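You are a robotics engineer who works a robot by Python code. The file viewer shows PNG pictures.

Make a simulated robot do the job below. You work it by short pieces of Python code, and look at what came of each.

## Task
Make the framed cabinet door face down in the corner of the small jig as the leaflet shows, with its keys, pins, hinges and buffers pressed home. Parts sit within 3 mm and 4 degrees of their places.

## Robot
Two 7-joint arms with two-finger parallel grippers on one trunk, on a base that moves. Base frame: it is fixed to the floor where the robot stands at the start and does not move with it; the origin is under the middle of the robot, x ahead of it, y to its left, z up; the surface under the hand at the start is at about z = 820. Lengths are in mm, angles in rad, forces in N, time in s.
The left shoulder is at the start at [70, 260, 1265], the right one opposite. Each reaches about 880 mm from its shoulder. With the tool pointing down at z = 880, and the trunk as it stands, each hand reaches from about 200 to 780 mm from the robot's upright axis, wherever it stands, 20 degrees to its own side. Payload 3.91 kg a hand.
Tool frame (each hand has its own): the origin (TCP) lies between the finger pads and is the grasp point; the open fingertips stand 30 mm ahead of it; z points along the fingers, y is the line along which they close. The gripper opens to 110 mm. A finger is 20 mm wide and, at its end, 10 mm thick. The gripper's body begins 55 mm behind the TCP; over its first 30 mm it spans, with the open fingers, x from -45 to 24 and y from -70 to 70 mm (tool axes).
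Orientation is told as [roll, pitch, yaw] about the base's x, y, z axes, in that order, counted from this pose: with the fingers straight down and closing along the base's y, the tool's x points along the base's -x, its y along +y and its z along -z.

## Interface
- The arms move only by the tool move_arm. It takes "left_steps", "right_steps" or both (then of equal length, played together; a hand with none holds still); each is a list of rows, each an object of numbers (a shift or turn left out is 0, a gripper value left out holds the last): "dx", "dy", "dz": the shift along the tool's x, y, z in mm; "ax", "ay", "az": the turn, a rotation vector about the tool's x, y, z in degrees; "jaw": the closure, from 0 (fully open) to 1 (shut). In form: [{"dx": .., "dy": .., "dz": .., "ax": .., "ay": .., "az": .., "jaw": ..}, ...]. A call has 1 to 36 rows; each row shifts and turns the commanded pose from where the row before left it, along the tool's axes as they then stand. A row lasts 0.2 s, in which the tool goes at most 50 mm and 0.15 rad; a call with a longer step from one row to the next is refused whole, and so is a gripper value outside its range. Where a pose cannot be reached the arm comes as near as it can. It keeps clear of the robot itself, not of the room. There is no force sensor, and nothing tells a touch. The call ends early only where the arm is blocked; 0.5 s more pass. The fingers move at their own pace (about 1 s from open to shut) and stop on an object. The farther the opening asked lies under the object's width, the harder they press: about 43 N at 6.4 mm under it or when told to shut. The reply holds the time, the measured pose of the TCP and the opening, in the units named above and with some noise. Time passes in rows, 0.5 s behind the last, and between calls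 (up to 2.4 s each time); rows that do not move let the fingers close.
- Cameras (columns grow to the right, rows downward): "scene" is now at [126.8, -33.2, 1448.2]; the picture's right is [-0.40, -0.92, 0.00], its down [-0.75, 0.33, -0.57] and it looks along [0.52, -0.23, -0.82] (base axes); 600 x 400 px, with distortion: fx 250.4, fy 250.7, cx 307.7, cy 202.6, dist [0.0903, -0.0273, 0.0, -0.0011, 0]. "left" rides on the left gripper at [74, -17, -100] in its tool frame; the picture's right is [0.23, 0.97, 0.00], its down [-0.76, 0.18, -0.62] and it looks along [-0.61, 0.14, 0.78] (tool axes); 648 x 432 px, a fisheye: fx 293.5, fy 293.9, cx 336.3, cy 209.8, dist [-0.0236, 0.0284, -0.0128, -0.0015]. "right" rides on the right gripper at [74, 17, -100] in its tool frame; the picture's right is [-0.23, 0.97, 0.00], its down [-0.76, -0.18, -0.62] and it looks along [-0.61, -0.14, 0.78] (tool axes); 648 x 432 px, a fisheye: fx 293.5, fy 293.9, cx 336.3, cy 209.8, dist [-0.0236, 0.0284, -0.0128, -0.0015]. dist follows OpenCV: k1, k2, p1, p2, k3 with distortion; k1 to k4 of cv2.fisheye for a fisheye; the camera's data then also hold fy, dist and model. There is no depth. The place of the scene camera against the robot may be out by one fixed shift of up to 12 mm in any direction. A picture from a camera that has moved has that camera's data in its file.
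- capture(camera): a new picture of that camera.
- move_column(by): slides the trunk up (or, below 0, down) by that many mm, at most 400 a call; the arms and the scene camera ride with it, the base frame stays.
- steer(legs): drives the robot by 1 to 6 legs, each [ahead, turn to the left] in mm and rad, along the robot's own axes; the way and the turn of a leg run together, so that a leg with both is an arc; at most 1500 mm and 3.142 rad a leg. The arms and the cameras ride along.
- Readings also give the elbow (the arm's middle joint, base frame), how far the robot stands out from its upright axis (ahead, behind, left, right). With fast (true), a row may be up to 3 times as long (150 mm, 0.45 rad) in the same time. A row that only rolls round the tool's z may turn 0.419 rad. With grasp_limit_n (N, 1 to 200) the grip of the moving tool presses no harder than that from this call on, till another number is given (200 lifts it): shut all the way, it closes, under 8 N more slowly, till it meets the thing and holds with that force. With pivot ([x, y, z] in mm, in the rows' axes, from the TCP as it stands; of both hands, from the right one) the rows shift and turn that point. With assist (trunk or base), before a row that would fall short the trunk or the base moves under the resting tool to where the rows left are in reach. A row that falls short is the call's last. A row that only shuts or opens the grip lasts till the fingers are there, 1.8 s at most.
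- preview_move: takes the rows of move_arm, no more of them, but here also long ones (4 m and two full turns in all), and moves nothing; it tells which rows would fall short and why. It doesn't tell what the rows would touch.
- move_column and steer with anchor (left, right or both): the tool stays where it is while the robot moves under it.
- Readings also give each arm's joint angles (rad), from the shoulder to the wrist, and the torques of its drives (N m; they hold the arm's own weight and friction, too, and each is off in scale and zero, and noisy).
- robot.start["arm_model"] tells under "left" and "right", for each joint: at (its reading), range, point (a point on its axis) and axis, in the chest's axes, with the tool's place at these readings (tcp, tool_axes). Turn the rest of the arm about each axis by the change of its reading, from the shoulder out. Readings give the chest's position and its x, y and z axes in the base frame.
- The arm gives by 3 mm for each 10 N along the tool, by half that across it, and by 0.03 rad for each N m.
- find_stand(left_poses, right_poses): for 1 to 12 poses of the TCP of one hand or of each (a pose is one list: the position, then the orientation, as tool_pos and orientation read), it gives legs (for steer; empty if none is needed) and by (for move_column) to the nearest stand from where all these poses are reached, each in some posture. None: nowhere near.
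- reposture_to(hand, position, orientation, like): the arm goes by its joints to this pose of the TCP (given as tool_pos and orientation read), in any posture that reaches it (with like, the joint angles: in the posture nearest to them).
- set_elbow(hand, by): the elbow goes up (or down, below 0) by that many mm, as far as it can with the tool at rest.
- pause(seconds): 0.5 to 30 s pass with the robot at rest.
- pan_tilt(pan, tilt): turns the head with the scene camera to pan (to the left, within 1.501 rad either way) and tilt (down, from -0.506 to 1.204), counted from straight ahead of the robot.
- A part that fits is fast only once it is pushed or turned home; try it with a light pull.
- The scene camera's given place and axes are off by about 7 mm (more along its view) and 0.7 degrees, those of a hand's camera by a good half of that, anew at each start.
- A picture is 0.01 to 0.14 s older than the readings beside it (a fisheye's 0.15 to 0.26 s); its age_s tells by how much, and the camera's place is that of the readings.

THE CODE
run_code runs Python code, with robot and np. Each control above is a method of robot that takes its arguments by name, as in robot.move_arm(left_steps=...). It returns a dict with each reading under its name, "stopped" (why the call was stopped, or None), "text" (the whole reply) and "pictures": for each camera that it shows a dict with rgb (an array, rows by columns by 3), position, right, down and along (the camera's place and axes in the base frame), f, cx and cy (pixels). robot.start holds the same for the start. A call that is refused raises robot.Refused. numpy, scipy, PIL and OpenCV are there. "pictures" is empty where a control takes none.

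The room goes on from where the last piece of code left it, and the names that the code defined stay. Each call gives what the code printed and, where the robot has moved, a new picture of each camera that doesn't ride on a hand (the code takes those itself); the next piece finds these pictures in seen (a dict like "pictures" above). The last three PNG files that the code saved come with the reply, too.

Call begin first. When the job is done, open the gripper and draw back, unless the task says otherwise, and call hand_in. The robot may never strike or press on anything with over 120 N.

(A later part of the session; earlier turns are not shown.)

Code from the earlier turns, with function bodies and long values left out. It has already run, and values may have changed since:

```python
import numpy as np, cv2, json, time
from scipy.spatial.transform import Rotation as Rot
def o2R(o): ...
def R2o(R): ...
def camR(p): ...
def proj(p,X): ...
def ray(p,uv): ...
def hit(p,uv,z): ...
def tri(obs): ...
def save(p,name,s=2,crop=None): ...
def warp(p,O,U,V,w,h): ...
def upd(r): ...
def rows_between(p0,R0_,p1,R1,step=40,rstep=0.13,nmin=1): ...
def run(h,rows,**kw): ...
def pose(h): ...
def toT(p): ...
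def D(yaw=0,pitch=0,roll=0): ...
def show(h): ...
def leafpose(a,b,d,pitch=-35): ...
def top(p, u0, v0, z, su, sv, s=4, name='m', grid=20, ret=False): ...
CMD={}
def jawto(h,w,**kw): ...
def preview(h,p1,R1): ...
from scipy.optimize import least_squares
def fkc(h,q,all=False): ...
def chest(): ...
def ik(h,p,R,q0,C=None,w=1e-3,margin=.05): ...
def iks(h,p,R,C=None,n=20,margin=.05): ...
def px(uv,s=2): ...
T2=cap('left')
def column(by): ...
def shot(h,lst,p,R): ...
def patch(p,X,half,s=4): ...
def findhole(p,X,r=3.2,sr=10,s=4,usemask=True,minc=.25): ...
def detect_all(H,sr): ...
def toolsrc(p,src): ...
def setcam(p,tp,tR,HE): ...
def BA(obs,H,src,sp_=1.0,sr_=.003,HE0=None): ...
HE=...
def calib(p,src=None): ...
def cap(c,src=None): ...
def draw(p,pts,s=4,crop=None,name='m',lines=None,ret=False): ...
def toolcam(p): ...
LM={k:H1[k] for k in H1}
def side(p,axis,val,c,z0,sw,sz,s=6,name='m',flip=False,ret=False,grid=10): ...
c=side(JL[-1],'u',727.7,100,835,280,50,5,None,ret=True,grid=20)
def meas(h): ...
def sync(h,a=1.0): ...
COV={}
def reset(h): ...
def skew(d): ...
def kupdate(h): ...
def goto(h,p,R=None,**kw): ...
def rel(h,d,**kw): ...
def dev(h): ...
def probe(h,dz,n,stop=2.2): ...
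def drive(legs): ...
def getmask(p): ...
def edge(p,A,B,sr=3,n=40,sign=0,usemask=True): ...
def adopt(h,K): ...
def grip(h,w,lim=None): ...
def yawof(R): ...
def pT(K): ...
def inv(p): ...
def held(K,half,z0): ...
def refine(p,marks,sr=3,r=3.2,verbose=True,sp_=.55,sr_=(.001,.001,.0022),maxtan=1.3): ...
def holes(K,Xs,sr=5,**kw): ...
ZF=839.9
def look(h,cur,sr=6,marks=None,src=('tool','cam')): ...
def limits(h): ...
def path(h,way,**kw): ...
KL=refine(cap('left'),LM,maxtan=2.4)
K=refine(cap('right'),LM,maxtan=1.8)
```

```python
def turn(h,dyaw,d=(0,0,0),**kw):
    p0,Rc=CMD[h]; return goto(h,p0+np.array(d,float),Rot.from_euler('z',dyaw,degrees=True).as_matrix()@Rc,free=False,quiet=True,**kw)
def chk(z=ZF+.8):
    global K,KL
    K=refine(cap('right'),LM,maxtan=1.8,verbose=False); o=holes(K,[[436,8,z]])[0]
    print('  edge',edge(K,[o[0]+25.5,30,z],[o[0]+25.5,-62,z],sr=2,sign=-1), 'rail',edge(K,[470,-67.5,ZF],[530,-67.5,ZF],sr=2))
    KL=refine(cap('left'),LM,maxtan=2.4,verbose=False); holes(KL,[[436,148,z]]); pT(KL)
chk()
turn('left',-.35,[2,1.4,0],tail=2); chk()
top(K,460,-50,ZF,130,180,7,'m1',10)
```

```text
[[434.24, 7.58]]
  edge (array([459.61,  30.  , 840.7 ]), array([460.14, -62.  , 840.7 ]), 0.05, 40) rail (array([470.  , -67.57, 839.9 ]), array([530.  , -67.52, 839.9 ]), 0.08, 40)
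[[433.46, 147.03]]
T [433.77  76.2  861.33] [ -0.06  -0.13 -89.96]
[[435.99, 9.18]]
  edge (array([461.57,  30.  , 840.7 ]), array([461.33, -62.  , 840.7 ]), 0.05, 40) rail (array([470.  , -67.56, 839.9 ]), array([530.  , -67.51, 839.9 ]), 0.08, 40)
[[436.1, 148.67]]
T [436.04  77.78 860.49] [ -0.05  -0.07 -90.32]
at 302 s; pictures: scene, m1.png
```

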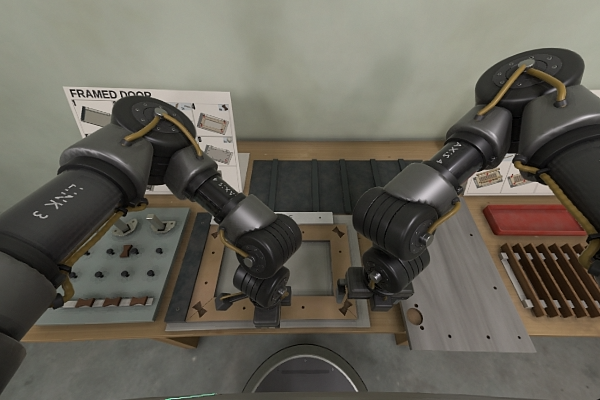

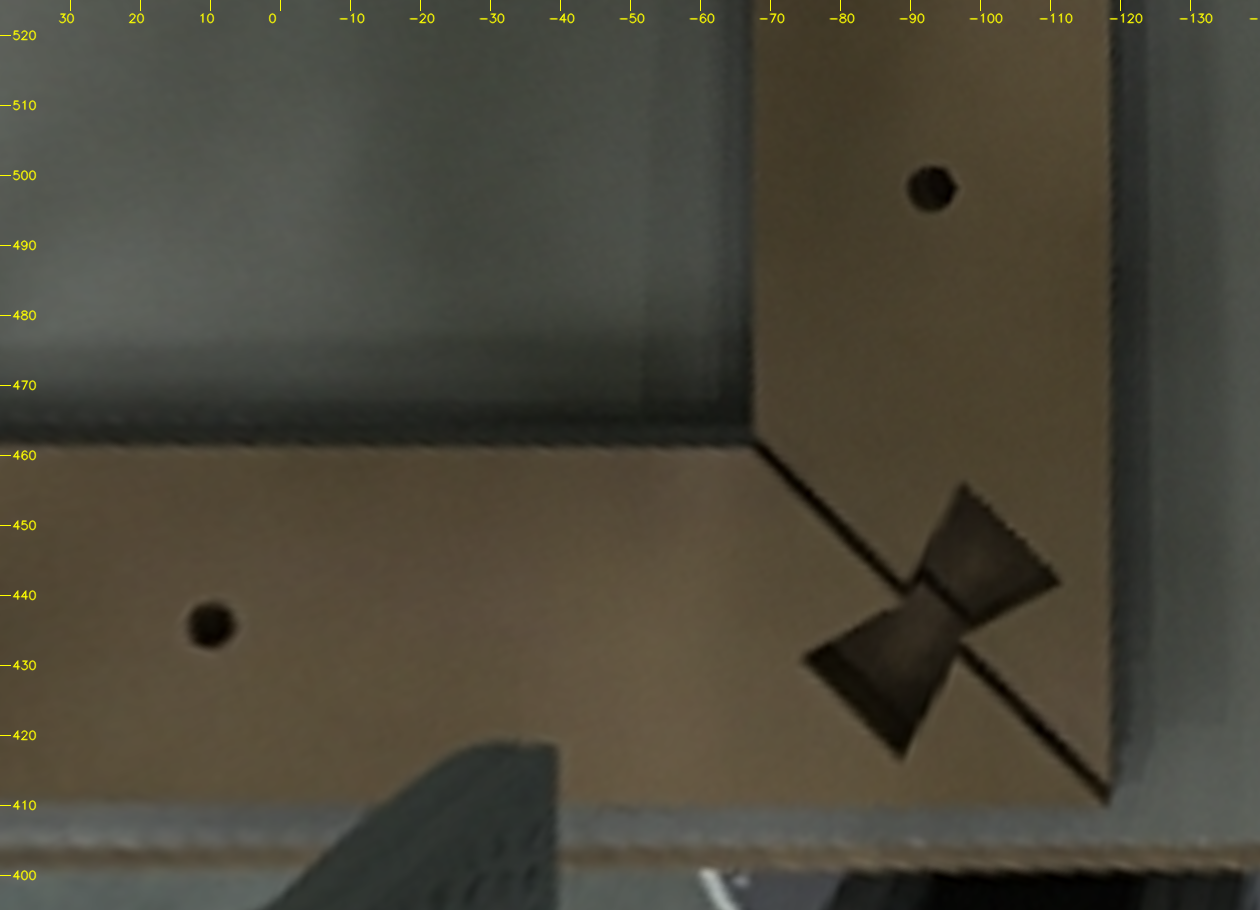

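```python
turn('left',.08,[1.2,0,-.4],tail=2); chk(ZF+.4)
turn('left',0,[.5,0,-.3],tail=2); chk(ZF+.1)
top(K,460,-50,ZF,130,180,7,'m1',10)
```

```text
[[436.51, 9.44]]
  edge (array([462.18,  30.  , 840.3 ]), array([461.86, -62.  , 840.3 ]), 0.06, 40) rail (array([470.  , -67.56, 839.9 ]), array([530.  , -67.54, 839.9 ]), 0.1, 40)
[[436.93, 148.24]]
T [436.82  77.41 860.7 ] [ -0.06  -0.16 -90.32]
[[436.85, 9.6]]
  edge (array([462.49,  30.  , 840.  ]), array([462.35, -62.  , 840.  ]), 0.06, 40) rail (array([470.  , -67.53, 839.9 ]), array([530.  , -67.49, 839.9 ]), 0.08, 40)
[[437.3, 148.42]]
T [437.19  77.58 860.55] [ -0.05  -0.11 -90.3 ]
at 303 s; pictures: scene, m1.png
```

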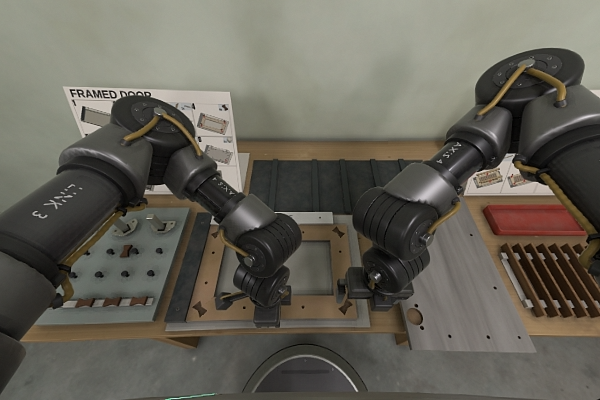

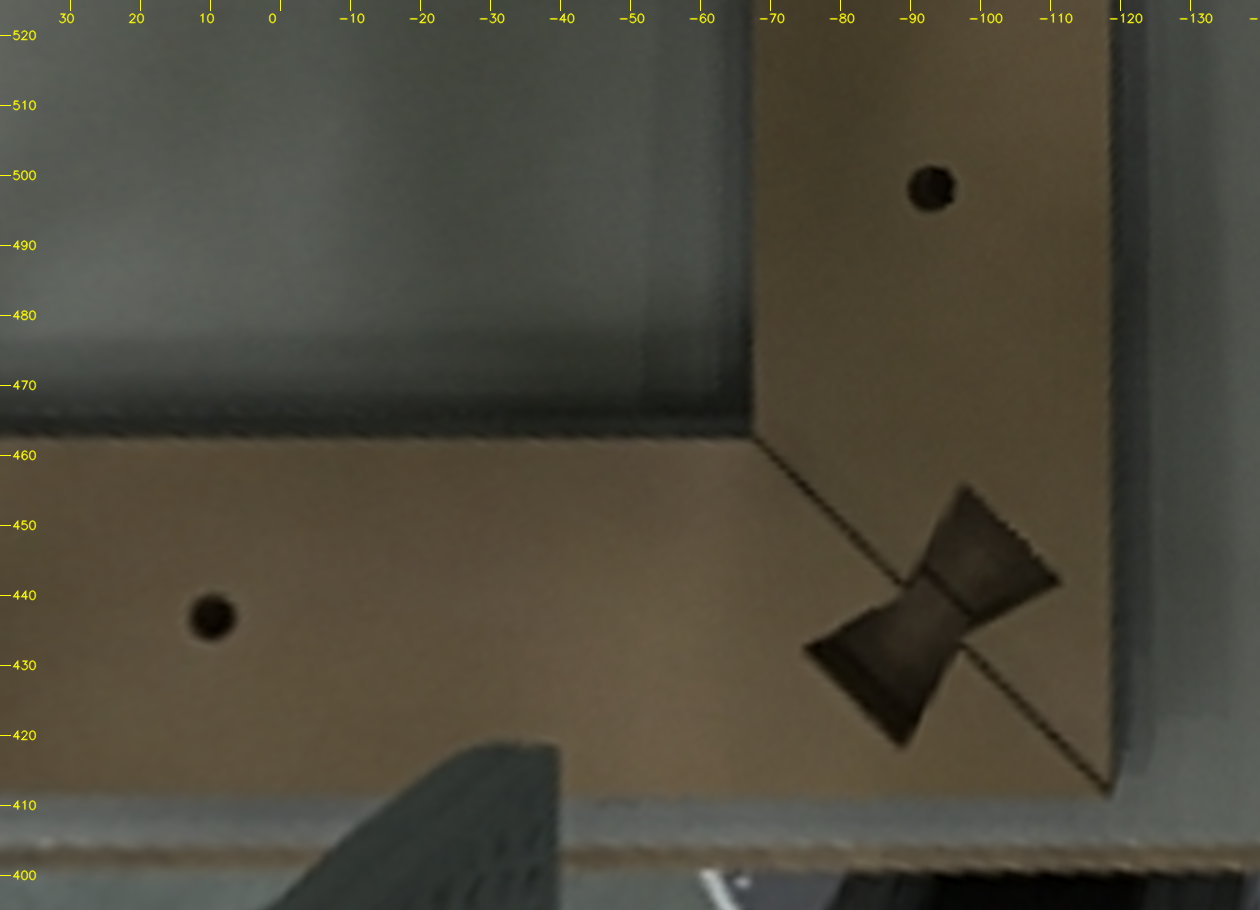

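```python
turn('left',0.03,[.6,0,0],tail=2); chk(ZF); print(dev('left'))
top(K,440,-90,ZF,80,80,8,'m1',10)
turn('left',0.03,[.5,0,0],tail=2); chk(ZF); print(dev('left'))
top(K,440,-90,ZF,80,80,8,'m2',10)
```

```text
[[436.84, 9.66]]
  edge (array([462.51,  30.  , 839.9 ]), array([462.6, -62. , 839.9]), 0.05, 40) rail (array([470. , -67.5, 839.9]), array([530.  , -67.41, 839.9 ]), 0.1, 40)
[[437.27, 148.26]]
T [437.32  77.38 860.34] [ -0.08  -0.01 -90.18]
(array([ 0.13, -1.85,  0.23]), array([-0.02,  0.12,  0.1 ]))
[[437.0, 9.66]]
  edge (array([462.52,  30.  , 839.9 ]), array([463. , -62. , 839.9]), 0.06, 40) rail (array([470.  , -67.58, 839.9 ]), array([530.  , -67.34, 839.9 ]), 0.09, 40)
[[437.44, 148.44]]
T [437.53  77.56 860.35] [ -0.08  -0.01 -90.14]
(array([-0.34, -1.84,  0.18]), array([-0.01,  0.11,  0.08]))
at 304 s; pictures: scene, m1.png, m2.png
```

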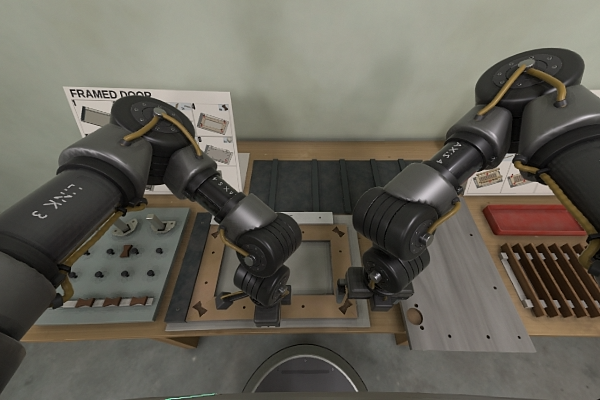

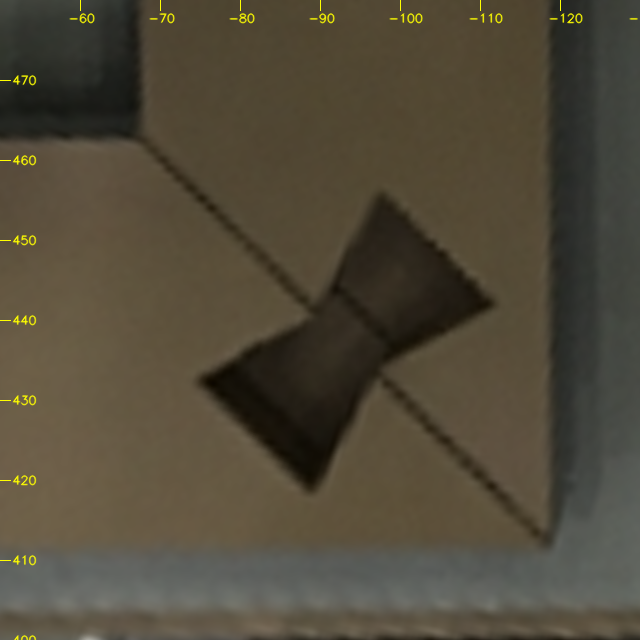

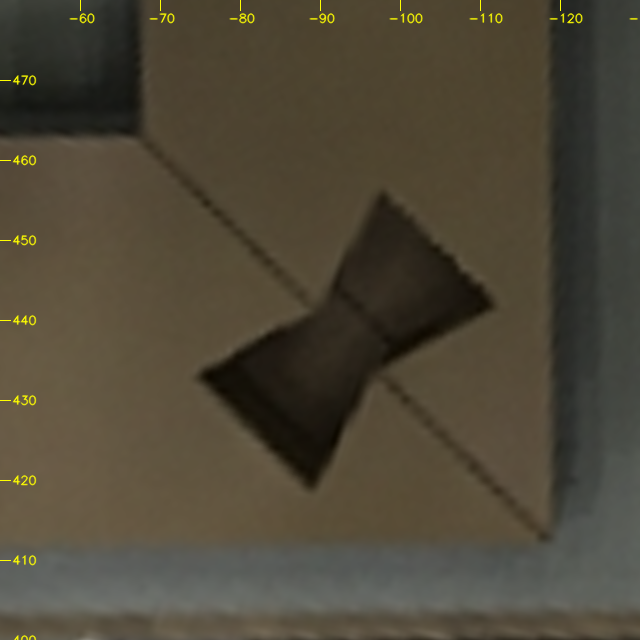

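```python
turn('left',0,[0,0,-.8],tail=1); grip('left',58)
rel('left',[0,0,40],step=10,free=False)
chk(ZF)
goto('left',[440,230,925],D(-180),jaw=110,tail=2); show('left')
KL=refine(cap('left'),LM,maxtan=1.8); holes(KL,[[437.5,149,ZF],LM['L1']]); top(KL,450,230,ZF,120,160,8,'m1',10)
```

```text
left width 57.5
[[436.99, 9.81]]
  edge (array([462.45,  30.  , 839.9 ]), array([463.2, -62. , 839.9]), 0.05, 40) rail (array([470.  , -67.57, 839.9 ]), array([530.  , -67.18, 839.9 ]), 0.11, 40)
[[437.16, 148.42]]
T [437.18  78.16 897.44] [ -0.11  -0.03 -90.17]
  [near limit] joint [4] [-0.014]
left [439.8 228.4 927. ] [  0.17   0.17 179.91] w 110.1 q [1.613, 0.429, -2.279, 2.527, -1.091, -0.525, 0.38] t 310.3
refine ['L1', 'R1'] [ 0.7   0.7  -0.66] [ 0.7 -0.1 -4.8] res 0.09
[[438.25, 148.78], [498.16, 251.09]]
at 310 s; pictures: scene, m1.png
```

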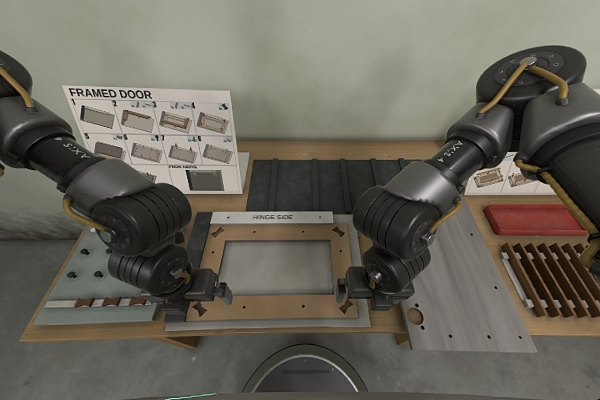

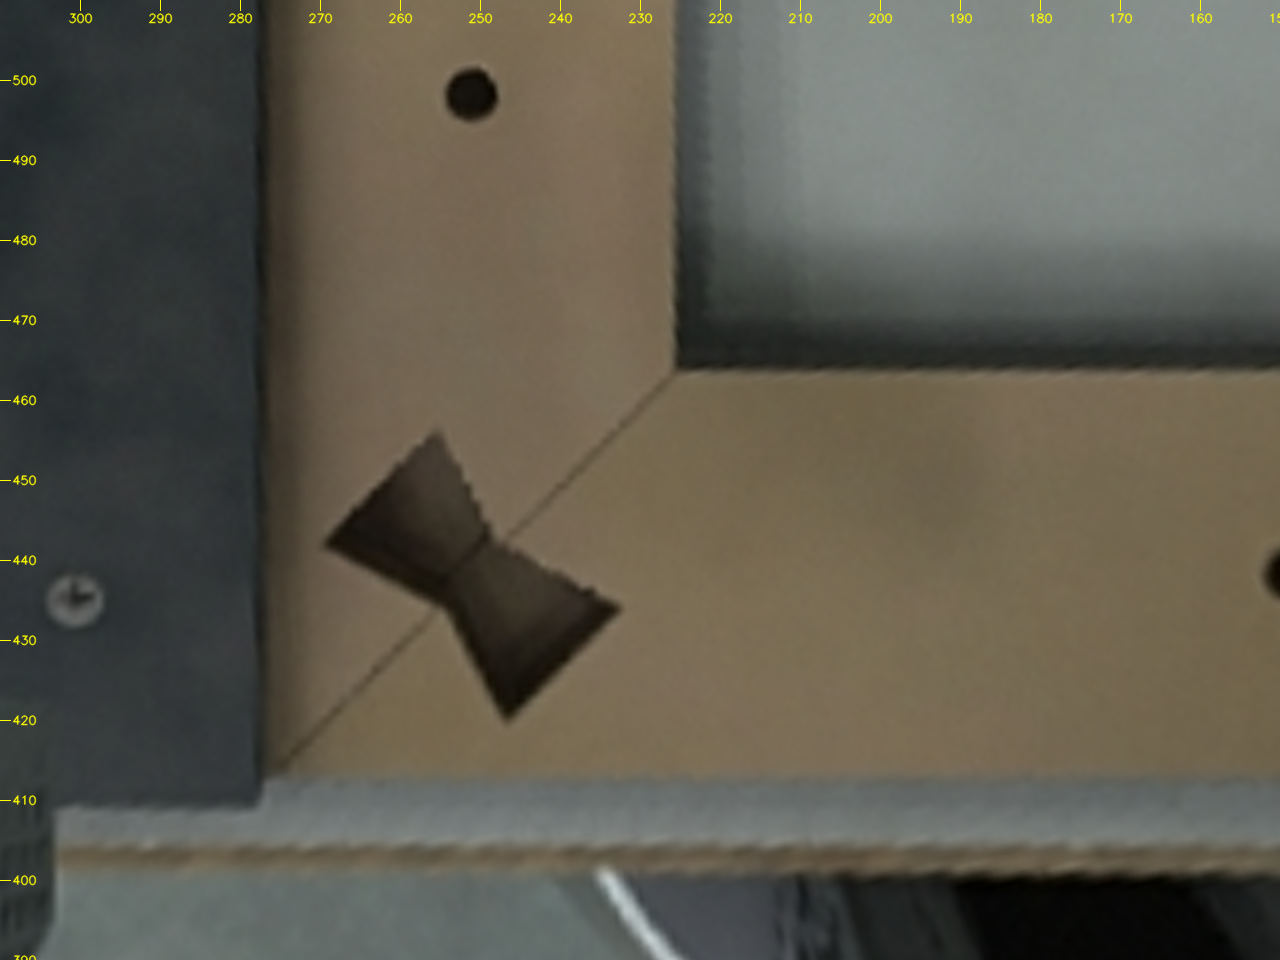

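```python
goto('right',[440,-100,920],D(-180),tail=2); K=refine(cap('right'),LM,maxtan=1.8); a=top(K,440,-90,ZF,80,80,8,None,10,True)
goto('right',[600,-90,920],D(-180),tail=2); K=refine(cap('right'),LM,maxtan=1.8); b=top(K,636,-90,ZF,80,80,8,None,10,True)
save(np.hstack([a,b]),'m1',1)
goto('right',[560,-330,1000],D(-180))
OV=[]
for p,R in [([520,150,960],D(-180)),([640,80,1030],D(-180)),([540,120,1010],D(-90)),([560,60,1000],D(-270))]:
    try: shot('left',OV,p,R)
    except RuntimeError as e: print(e)
LM['N0']=np.array([437.7,149,ZF]); LM['N1']=np.array([437.5,9.2,ZF])
for p in OV:
    q=refine(p,LM); holes(q,[LM[k] for k in('H0','H1','L0','L1','R0','R1','N0','N1')],sr=3)
top(refine(OV[1],LM),540,80,ZF,330,470,3,'m2',20)
```

```text
refine ['p5', 'R1'] [ 0.33 -0.85  0.82] [-0.3 -0.   5.8] res 0.08
refine ['f1', 'p3', 'H0', 'H1', 'R0', 'R1'] [0.29 0.7  0.83] [-1.8  1.9 -0.8] res 0.81
OFF [-3.6 -1.6  1.8] 0.2
refine ['L0', 'L1', 'H1', 'R0', 'R1', 'N0'] [ 0.07 -0.08 -0.26] [ 0.7 -0.  -3.2] res 0.5
[None, [637.86, 9.22], [577.77, 251.29], [498.0, 251.37], [578.05, -93.51], [498.27, -93.38], [438.26, 149.09], None]
refine ['f0', 'f1', 'g0', 'L0', 'H0', 'H1', 'R0', 'N0', 'N1'] [0.75 0.43 0.4 ] [-0.   1.2 -2.2] res 0.54
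[[638.25, 148.97], [638.18, 9.13], [577.79, 251.57], None, [578.25, -93.69], None, [437.96, 149.15], [438.28, 9.03]]
refine ['f0', 'f1', 'H0', 'H1', 'R0', 'R1', 'N0'] [0.48 0.34 0.47] [ 0.6 -1.3 -3.9] res 0.43
[[638.43, 149.06], [638.02, 9.22], None, None, [578.0, -93.41], [497.99, -93.57], [438.08, 148.7], None]
refine ['L0', 'L1', 'H0', 'H1', 'N1'] [0.06 0.11 0.25] [-1.1  0.2 -0.2] res 0.43
[[638.41, 149.2], [638.04, 9.02], [578.18, 251.36], [498.11, 251.3], None, None, None, [437.7, 8.81]]
refine ['f0', 'f1', 'g0', 'L0', 'H0', 'H1', 'R0', 'N0', 'N1'] [0.75 0.43 0.4 ] [-0.   1.2 -2.2] res 0.54
at 328 s; pictures: scene, m1.png, m2.png
```

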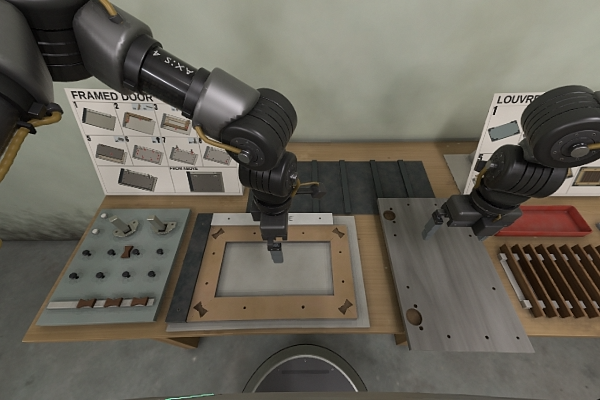

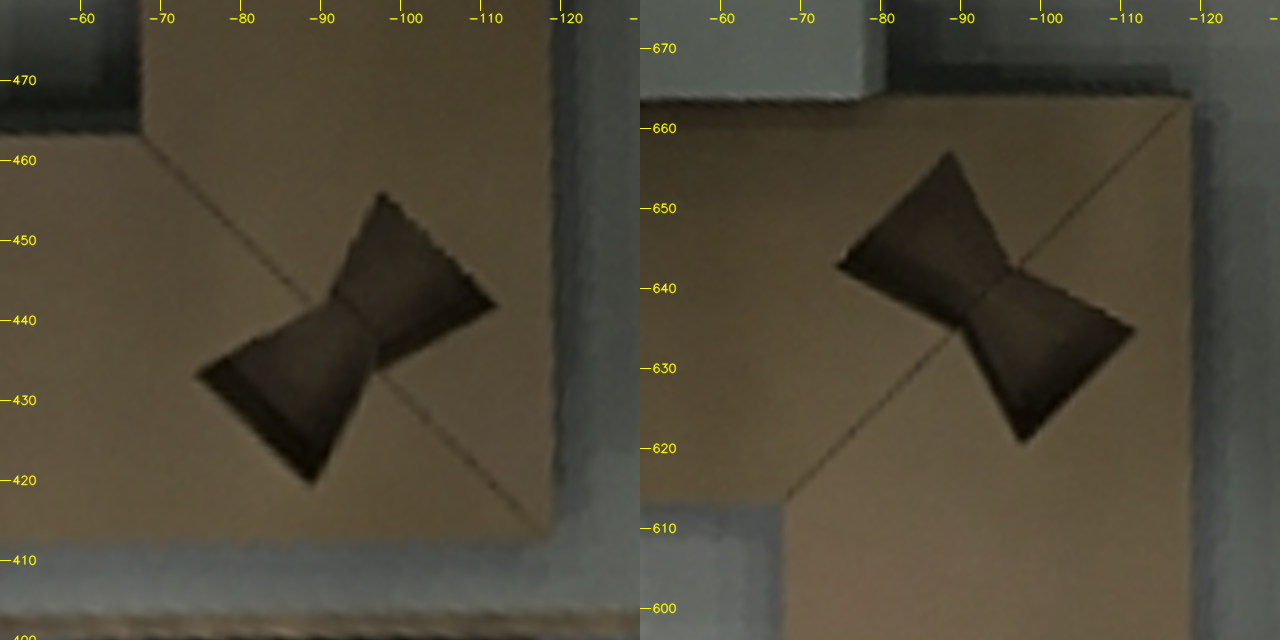

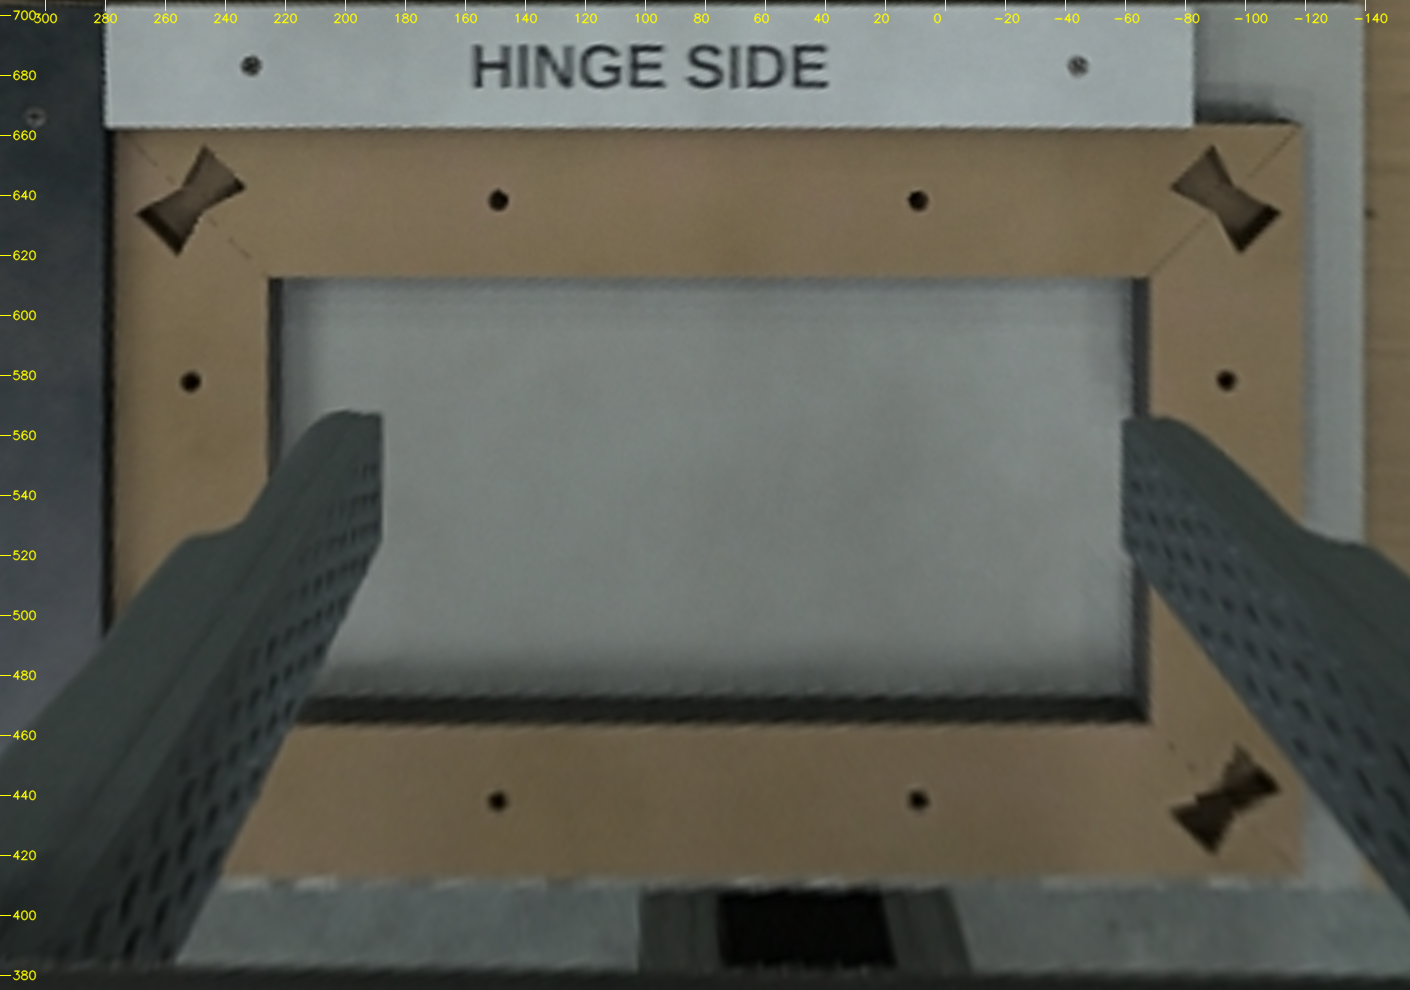

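```python
def miniBA(views,marks,fixed,sr=3,maxtan=1.4,finder=None,prior=3.,verbose=True):
    obs=[]
    for j,p in enumerate(views):
        for k,X in marks.items():
            d=np.array(X)-p['position']
            if np.hypot(d[0],d[1])>-d[2]*maxtan or k=='g1': continue
            f=finder(p,k,X) if finder else (findhole(inv(p),X,r=3,sr=sr,minc=.03) if k[0]=='g' else findhole(p,X,sr=sr,minc=.12 if k[0]=='f' else .25))
            if f: obs.append((j,k,f[0]))
    free=[k for k in marks if k not in fixed and any(o[1]==k for o in obs)]; nv=len(views)
    def mk(j,x):
        p=views[j]; T=(p['T'][0]+x[:3],Rot.from_rotvec(x[3:]/200).as_matrix()@p['T'][1]); q=setcam(p,T[0],T[1],HE[p['hand']]); q['T']=T; return q
    X0=np.array([marks[k] for k in free],float)
    def f(x):
        dv=x[:6*nv].reshape(nv,6); M=dict(marks); M.update(zip(free,x[6*nv:].reshape(-1,3))); out=[]
        for j in range(nv):
            o=[a for a in obs if a[0]==j]
            if o: out.append(((proj(mk(j,dv[j]),np.array([M[a[1]] for a in o],float))-np.array([a[2] for a in o]))/.12).ravel())
        return np.r_[np.concatenate(out),(dv/[.8,.8,.8,.25,.25,.6]).ravel(),(x[6*nv:]-X0.ravel())/prior]
    s=least_squares(f,np.r_[np.zeros(6*nv),X0.ravel()],loss='soft_l1',f_scale=2,max_nfev=30)
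    M=dict(zip(free,s.x[6*nv:].reshape(-1,3)))
    if verbose:
        print('rms',(s.fun[:2*len(obs)]*.12).std().round(2),len(obs))
        for k in M: print(k,sum(o[1]==k for o in obs),M[k].round(2))
    return M,[mk(j,s.x[6*j:6*j+6]) for j in range(nv)]
mk_={k:LM[k] for k in('f0','f1','g0','H0','H1','L0','L1','R0','R1','N0','N1')}
M,_=miniBA(OV+[KL,K],mk_,('f0','f1'))
TV=[]
goto('left',[560,300,1000],D(-200))
for p,R in [([470,470,940],D(-180)),([590,470,960],D(-180)),([680,480,1020],D(-180)),([560,420,980],D(-90)),([540,490,960],D(-270))]:
    try: shot('left',TV,p,R)
    except RuntimeError as e: print(e)
top(TV[0],480,470,845,160,280,5,'m1',10); top(TV[2],600,470,845,300,280,4,'m2',10)
```

```text
rms 0.06 34
g0 1 [666.76 298.43 846.39]
H0 3 [638.52 148.88 840.49]
H1 5 [638.57   9.16 840.1 ]
L0 3 [578.11 250.77 840.56]
L1 3 [498.38 250.76 840.27]
R0 4 [578.89 -93.77 840.01]
R1 3 [498.88 -94.01 840.07]
N0 4 [438.75 148.49 840.23]
N1 3 [438.57   8.53 839.6 ]
MSG left hand out of reach, approached as far as the arm can: row 19 (row 19: joint 5, 7 at its end (1 is at the shoulder); short by 1.0 mm and 0.07 rad)
short/blocked at [546.4 471.5 964.9] (wanted [540. 490. 960.])
at 343 s; pictures: scene, m1.png, m2.png
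```

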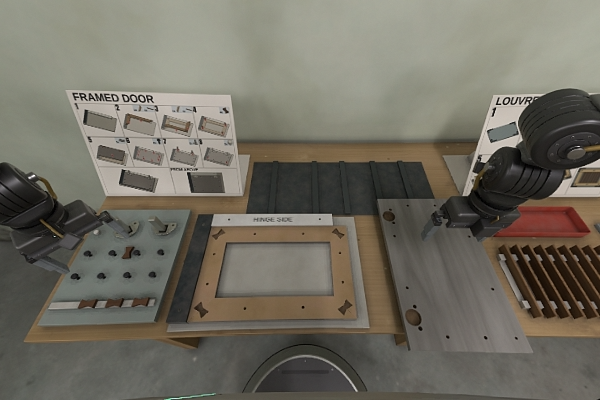

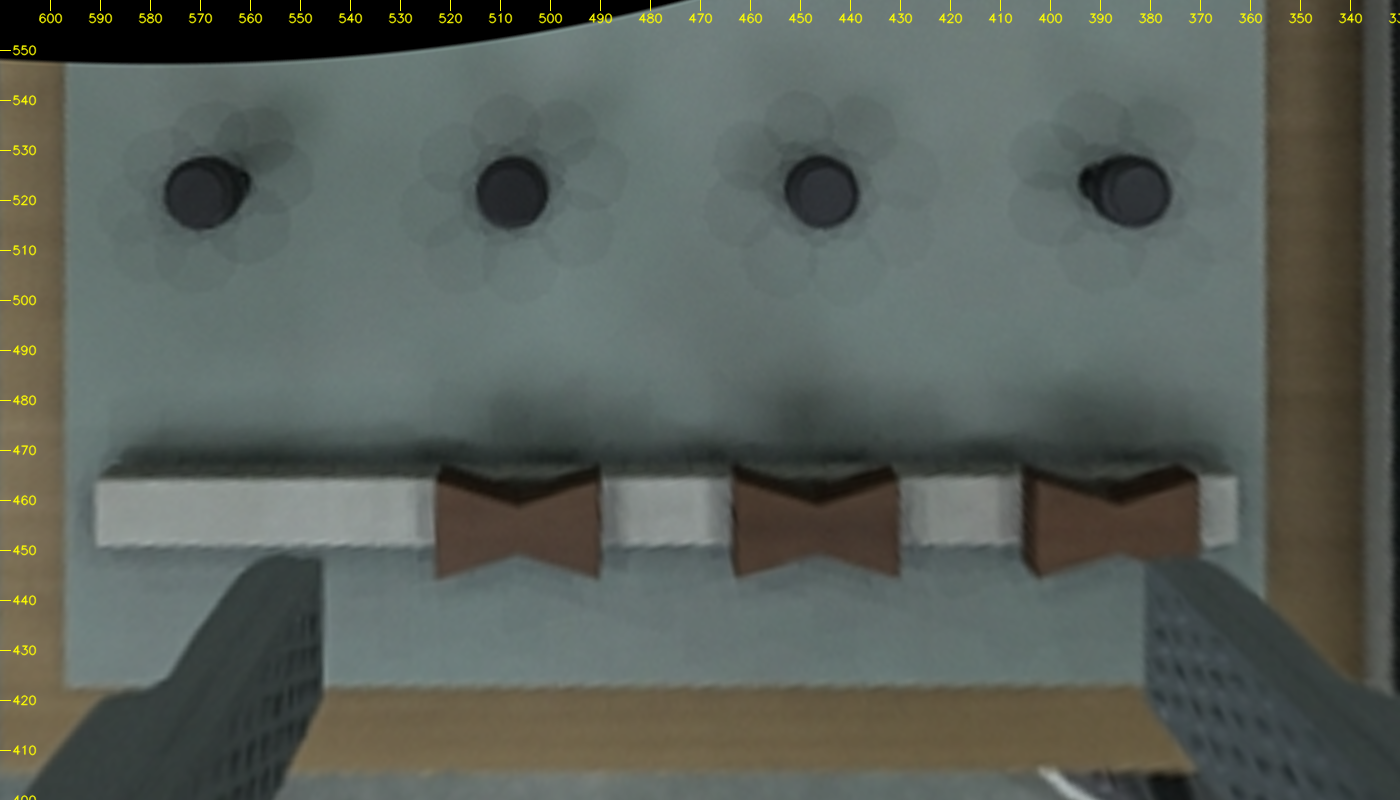

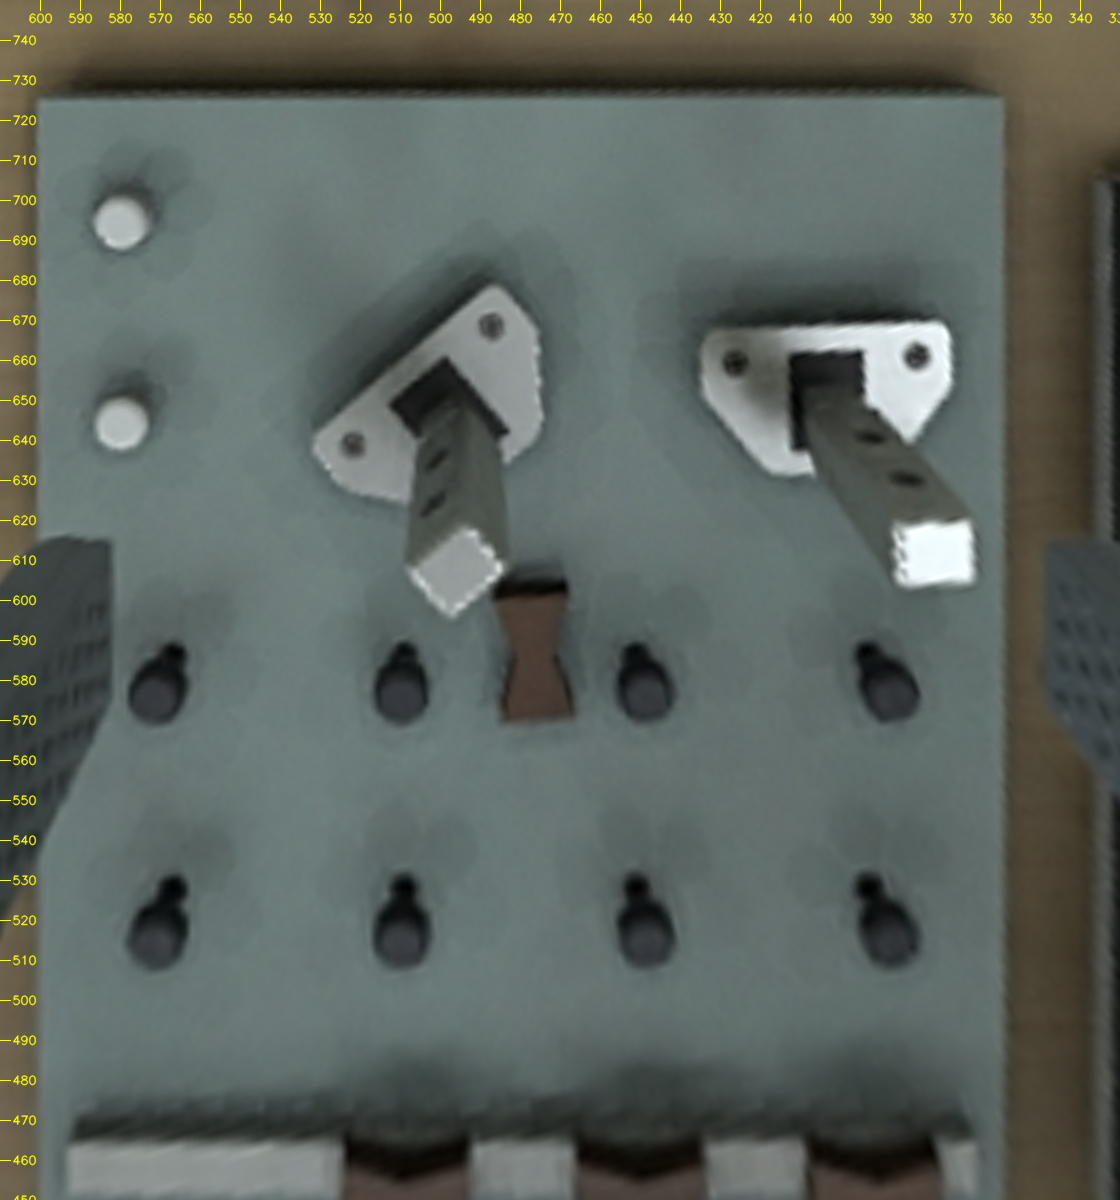

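```python
for k in M: 
    if k!='g0': LM[k]=np.array([M[k][0],M[k][1],840.2])
ZF=840.2
def bow(L,W,w): return np.array([[L/2,W/2],[0,w/2],[-L/2,W/2],[-L/2,-W/2],[0,-w/2],[L/2,-W/2]])
def rot2(a): a=np.radians(a); return np.array([[np.cos(a),-np.sin(a)],[np.sin(a),np.cos(a)]])
def polyedges(p,P,z,sr=1.3,sign=0,ds=1.0,skip=1.5,usemask=True,colorw=None):
    # P polygon (ccw), returns points, outward normals, offsets, strength
    s=np.arange(-sr,sr+.01,.1); out=[]
    area=np.sum(P[:,0]*np.roll(P[:,1],-1)-P[:,1]*np.roll(P[:,0],-1)); img=p['rgb'].astype(np.float32); mask=getmask(p) if usemask else None
    for i in range(len(P)):
        A,B=P[i],P[(i+1)%len(P)]; L=np.linalg.norm(B-A); d=(B-A)/L; n=np.array([d[1],-d[0]])*np.sign(area)
        for t in (np.arange(skip,L-skip+.01,ds) if L>2*skip else [L/2]):
            c=A+d*t; X=c+s[None,:,None]*n+np.array([-.4,0,.4])[:,None,None]*d
            uv=proj(p,np.concatenate([X,np.full(X.shape[:2]+(1,),z)],-1)).astype(np.float32)
            if usemask and cv2.remap(mask,uv[...,0],uv[...,1],cv2.INTER_NEAREST,borderValue=1).max(): continue
            im=cv2.remap(img,uv[...,0],uv[...,1],cv2.INTER_CUBIC).mean(0); im=cv2.GaussianBlur(im,(1,0),sigmaX=.01,sigmaY=1.5)
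            gr=np.gradient(im,axis=0)
            g=np.linalg.norm(gr,axis=1) if sign==0 else np.maximum(sign*gr@(np.ones(3) if colorw is None else colorw),0)
            j=np.argmax(g); w=np.maximum(g-.55*g[j],0); w[np.abs(s-s[j])>1]=0
            if w.sum()>0 and 0<j<len(s)-1: out.append((*c,*n,(w*s).sum()/w.sum(),g[j],i))
    return np.array(out)
def fitbow(p,x0,z,dims,freedims=False,sign=0,srs=(2.5,1.3,1.0),verbose=True,**kw):
    x=np.r_[x0,dims].astype(float)
    for sr in srs:
        P=bow(*x[3:])@rot2(x[2]).T+x[:2]; E=polyedges(p,P,z,sr,sign,**kw); pts=E[:,:2]+E[:,2:4]*E[:,4:5]; idx=E[:,6].astype(int)
        def f(y):
            dm=y[3:6] if freedims else np.array(dims)+y[3]*np.array([1,1,1]); P=bow(*dm)@rot2(y[2]).T+y[:2]; d=np.roll(P,-1,0)-P; n=np.c_[d[:,1],-d[:,0]]/np.linalg.norm(d,axis=1)[:,None]
            r=((pts-P[idx])*n[idx]).sum(1)*np.minimum(1,E[:,5]/np.median(E[:,5]))
            return r if freedims else np.r_[r,y[3]*1.0]
        s=least_squares(f,x if freedims else np.r_[x[:3],0],loss='cauchy',f_scale=.15)
        x=s.x if freedims else np.r_[s.x[:3],np.array(dims)+s.x[3]]
    if verbose: print('bow',x.round(2),'med',np.median(abs(s.fun)).round(2),'n',np.bincount(idx,minlength=6))
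    return x
print('slots')
fitbow(K,[638.5,-93.3,45],ZF,[32,19.7,11],True,1); fitbow(KL,[438.2,251,45],ZF,[32,19.7,11],True,1)
print('keys')
for z in (850,854,858):
    for p in (TV[0],TV[3]):
        c=hit(p,proj(TV[0],np.array([453.7,446.3,845.])),z) if p is TV[0] else c
        try: x=fitbow(p,[c[0],c[1],90],z,[31,18.5,10],True,-1,colorw=np.array([2,-1,-.5]))
        except Exception as e: print(e)
a=side(TV[3],'u',466,450,848,180,40,8,None,ret=True); b=side(T2 if 0 else TV[1],'u',466.5,450,848,180,40,8,None,ret=True)
save(np.vstack([a,b]),'m1',1); save(TV[3],'l')
```

```text
slots
bow [638.8  -93.24  46.34  32.39  20.78  10.58] med 0.11 n [15 15 18 15 15 18]
bow [438.22 251.13  45.92  32.33  20.7   10.56] med 0.07 n [14 14 18 14 14 18]
keys
bow [456.18 447.7   90.11  30.73  19.84   9.97] med 0.08 n [14 14 17 14 14 17]
bow [456.75 448.94  90.97  32.55  19.39   8.99] med 0.08 n [15 15 17 15 15 17]
bow [458.12 448.44  90.06  30.09  19.47   9.65] med 0.08 n [13 13 17 13 13 17]
bow [458.24 449.77  91.01  32.01  19.13   8.84] med 0.08 n [14 14 17 14 14 17]
bow [460.06 449.16  90.09  29.45  19.02   9.5 ] med 0.07 n [13 13 17 13 13 17]
bow [459.69 450.6   91.05  31.5   18.96   8.79] med 0.08 n [14 14 16 14 14 16]
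at 343 s; pictures: m1.png, l.png
```

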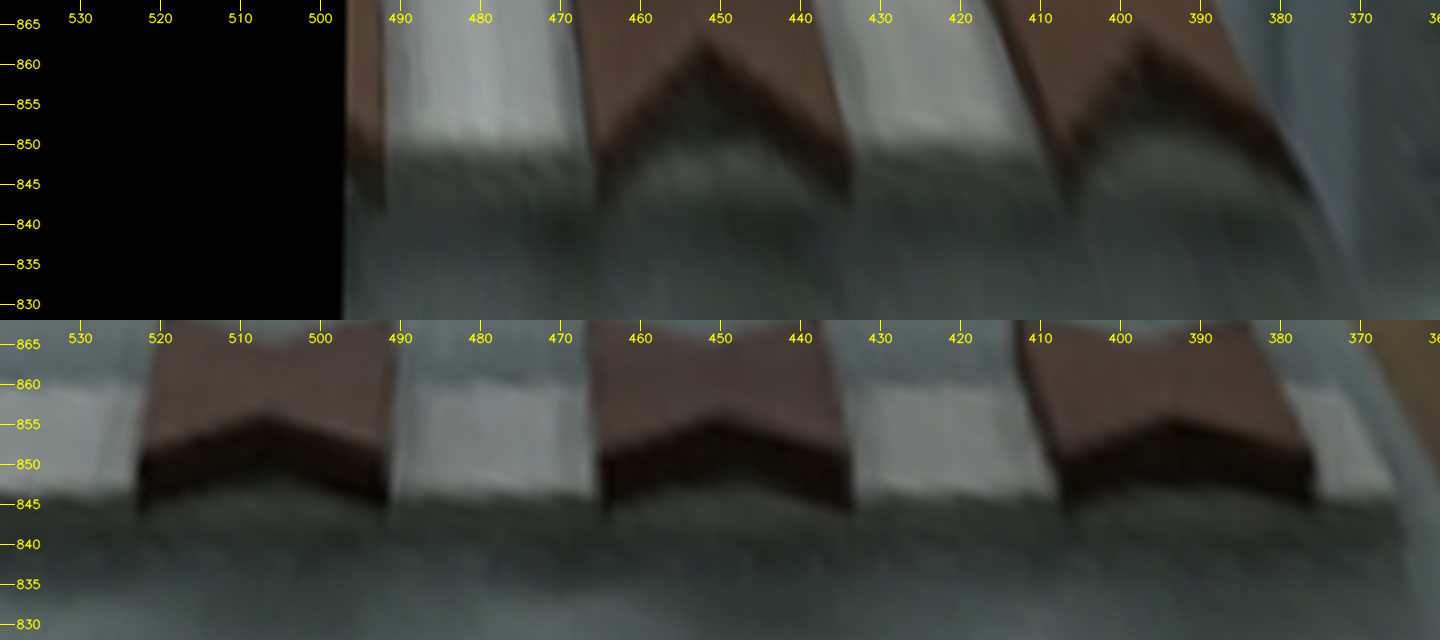

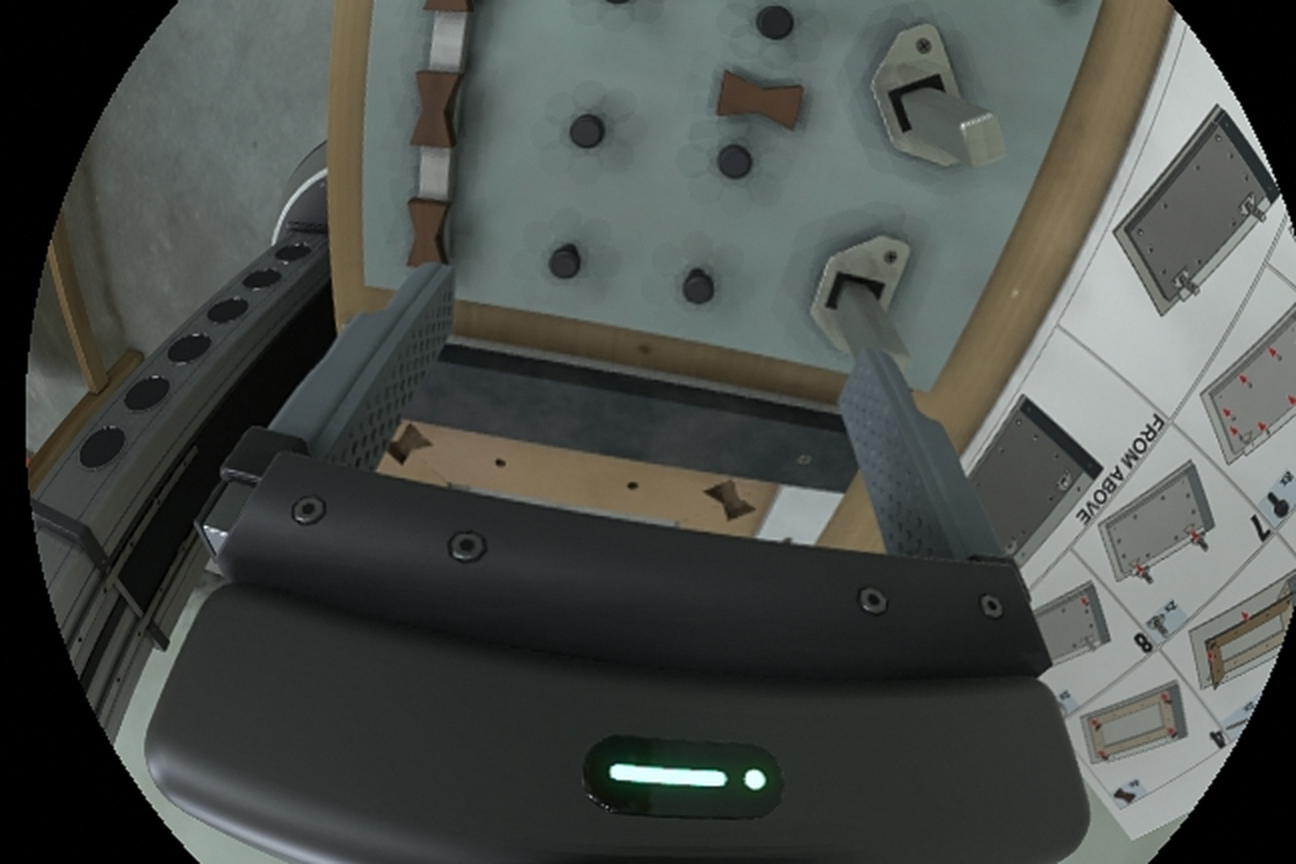

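```python
goto('left',[520,520,990],D(-180)); goto('left',[480,600,960],D(-90,-15))
SV=[]
for p,R in [([470,600,895],D(-90,-45)),([550,605,905],D(-90,-45)),([600,605,915],D(-60,-40))]:
    path('left',[(p,R)],dry=True)
    try: shot('left',SV,p,R)
    except RuntimeError as e: print(e); break
goto('left',[520,560,990],D(-90,0))
save(np.rot90(SV[0]['rgb'],2),'l0',2.4,(80,120,560,432)); save(np.rot90(SV[-1]['rgb'],2),'l1',2.4,(80,120,560,432))
side(SV[0],'v',523,458,848,60,40,14,'m1',flip=False,grid=5)
```

```text
MSG left hand out of reach, approached as far as the arm can: row 1 (row 1: joint 5, 7 at its end (1 is at the shoulder); short by 3.0 mm and 0.122 rad)
Traceback (most recent call last):
  File "code59", line 2, in <module>
    goto('left',[520,520,990],D(-180)); goto('left',[480,600,960],D(-90,-15))
    ~~~~^^^^^^^^^^^^^^^^^^^^^^^^^^^^^^
  File "code24", line 32, in goto
    def goto(h,p,R=None,**kw): return path(h,[(p,R)],**kw)
                                      ~~~~^^^^^^^^^^^^^^^^
  File "code43", line 6, in path
    e=path0(h,way,**kw)
  File "code24", line 25, in path
    print('MSG',head); CMD.pop(h); raise RuntimeError('short/blocked at %s (wanted %s)'%(pose(h)[0].round(1),p0.round(1)))
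                                   ^^^^^^^^^^^^^^^^^^^^^^^^^^^^^^^^^^^^^^^^^^^^^^^^^^^^^^^^^^^^^^^^^^^^^^^^^^^^^^^^^^^^^^^
RuntimeError: short/blocked at [546.  473.  964.7] (wanted [520. 520. 990.])
at 343 s; pictures: scene
```

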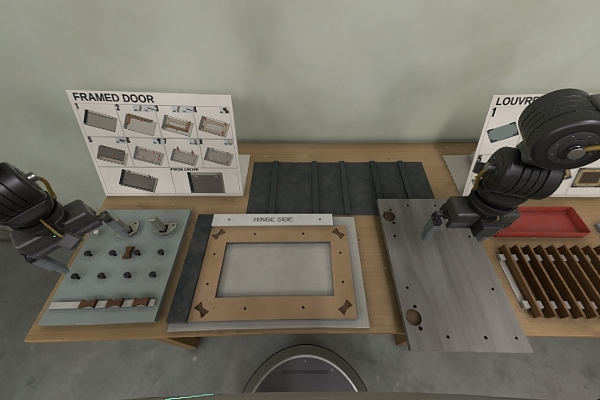

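```python
def uyaw(R,h='left'):
    y=np.degrees(R2o(R))[2]; hi=60 if h=='left' else 20
    return y-360 if y>hi else y
path1=path
def path(h,way,**kw):
    if h not in CMD or h not in COV: reset(h)
    p0,Rc=CMD[h]; w2=[]
    for w in way:
        p1=np.array(w[0],float); R1=w[1] if len(w)>1 and w[1] is not None else Rc
        a,b=uyaw(Rc,h),uyaw(R1,h)
        if abs(a-b)>150: w2.append(((p0+p1)/2,D((a+b)/2))+tuple(w[2:]))
        w2.append((p1,R1)+tuple(w[2:])); p0,Rc=p1,R1
    return path1(h,w2,**kw)
show('left')
goto('left',[520,520,990],D(-60)); goto('left',[480,600,960],D(-90,-15))
SV=[]
for p,R in [([470,600,895],D(-90,-45)),([550,605,905],D(-90,-45)),([600,605,915],D(-60,-40))]:
    path('left',[(p,R)],dry=True)
    try: shot('left',SV,p,R)
    except RuntimeError as e: print(e); break
goto('left',[520,560,990],D(-90,0))
save(np.rot90(SV[0]['rgb'],2),'l0',2.4,(80,120,560,432)); save(np.rot90(SV[-1]['rgb'],2),'l1',2.4,(80,120,560,432))
side(SV[0],'v',523,458,848,60,40,14,'m1',flip=False,grid=5)
```

```text
left [546.  473.  964.7] [-0.17  0.11 42.97] w 110.1 q [1.218, 1.262, -1.408, 1.97, -1.449, -0.162, 3.014] t 343.1
5 every row is in reach
3 every row is in reach
5 every row is in reach
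  [near limit] joint [5] [-0.009]
at 355 s; pictures: scene, l0.png, l1.png, m1.png
```

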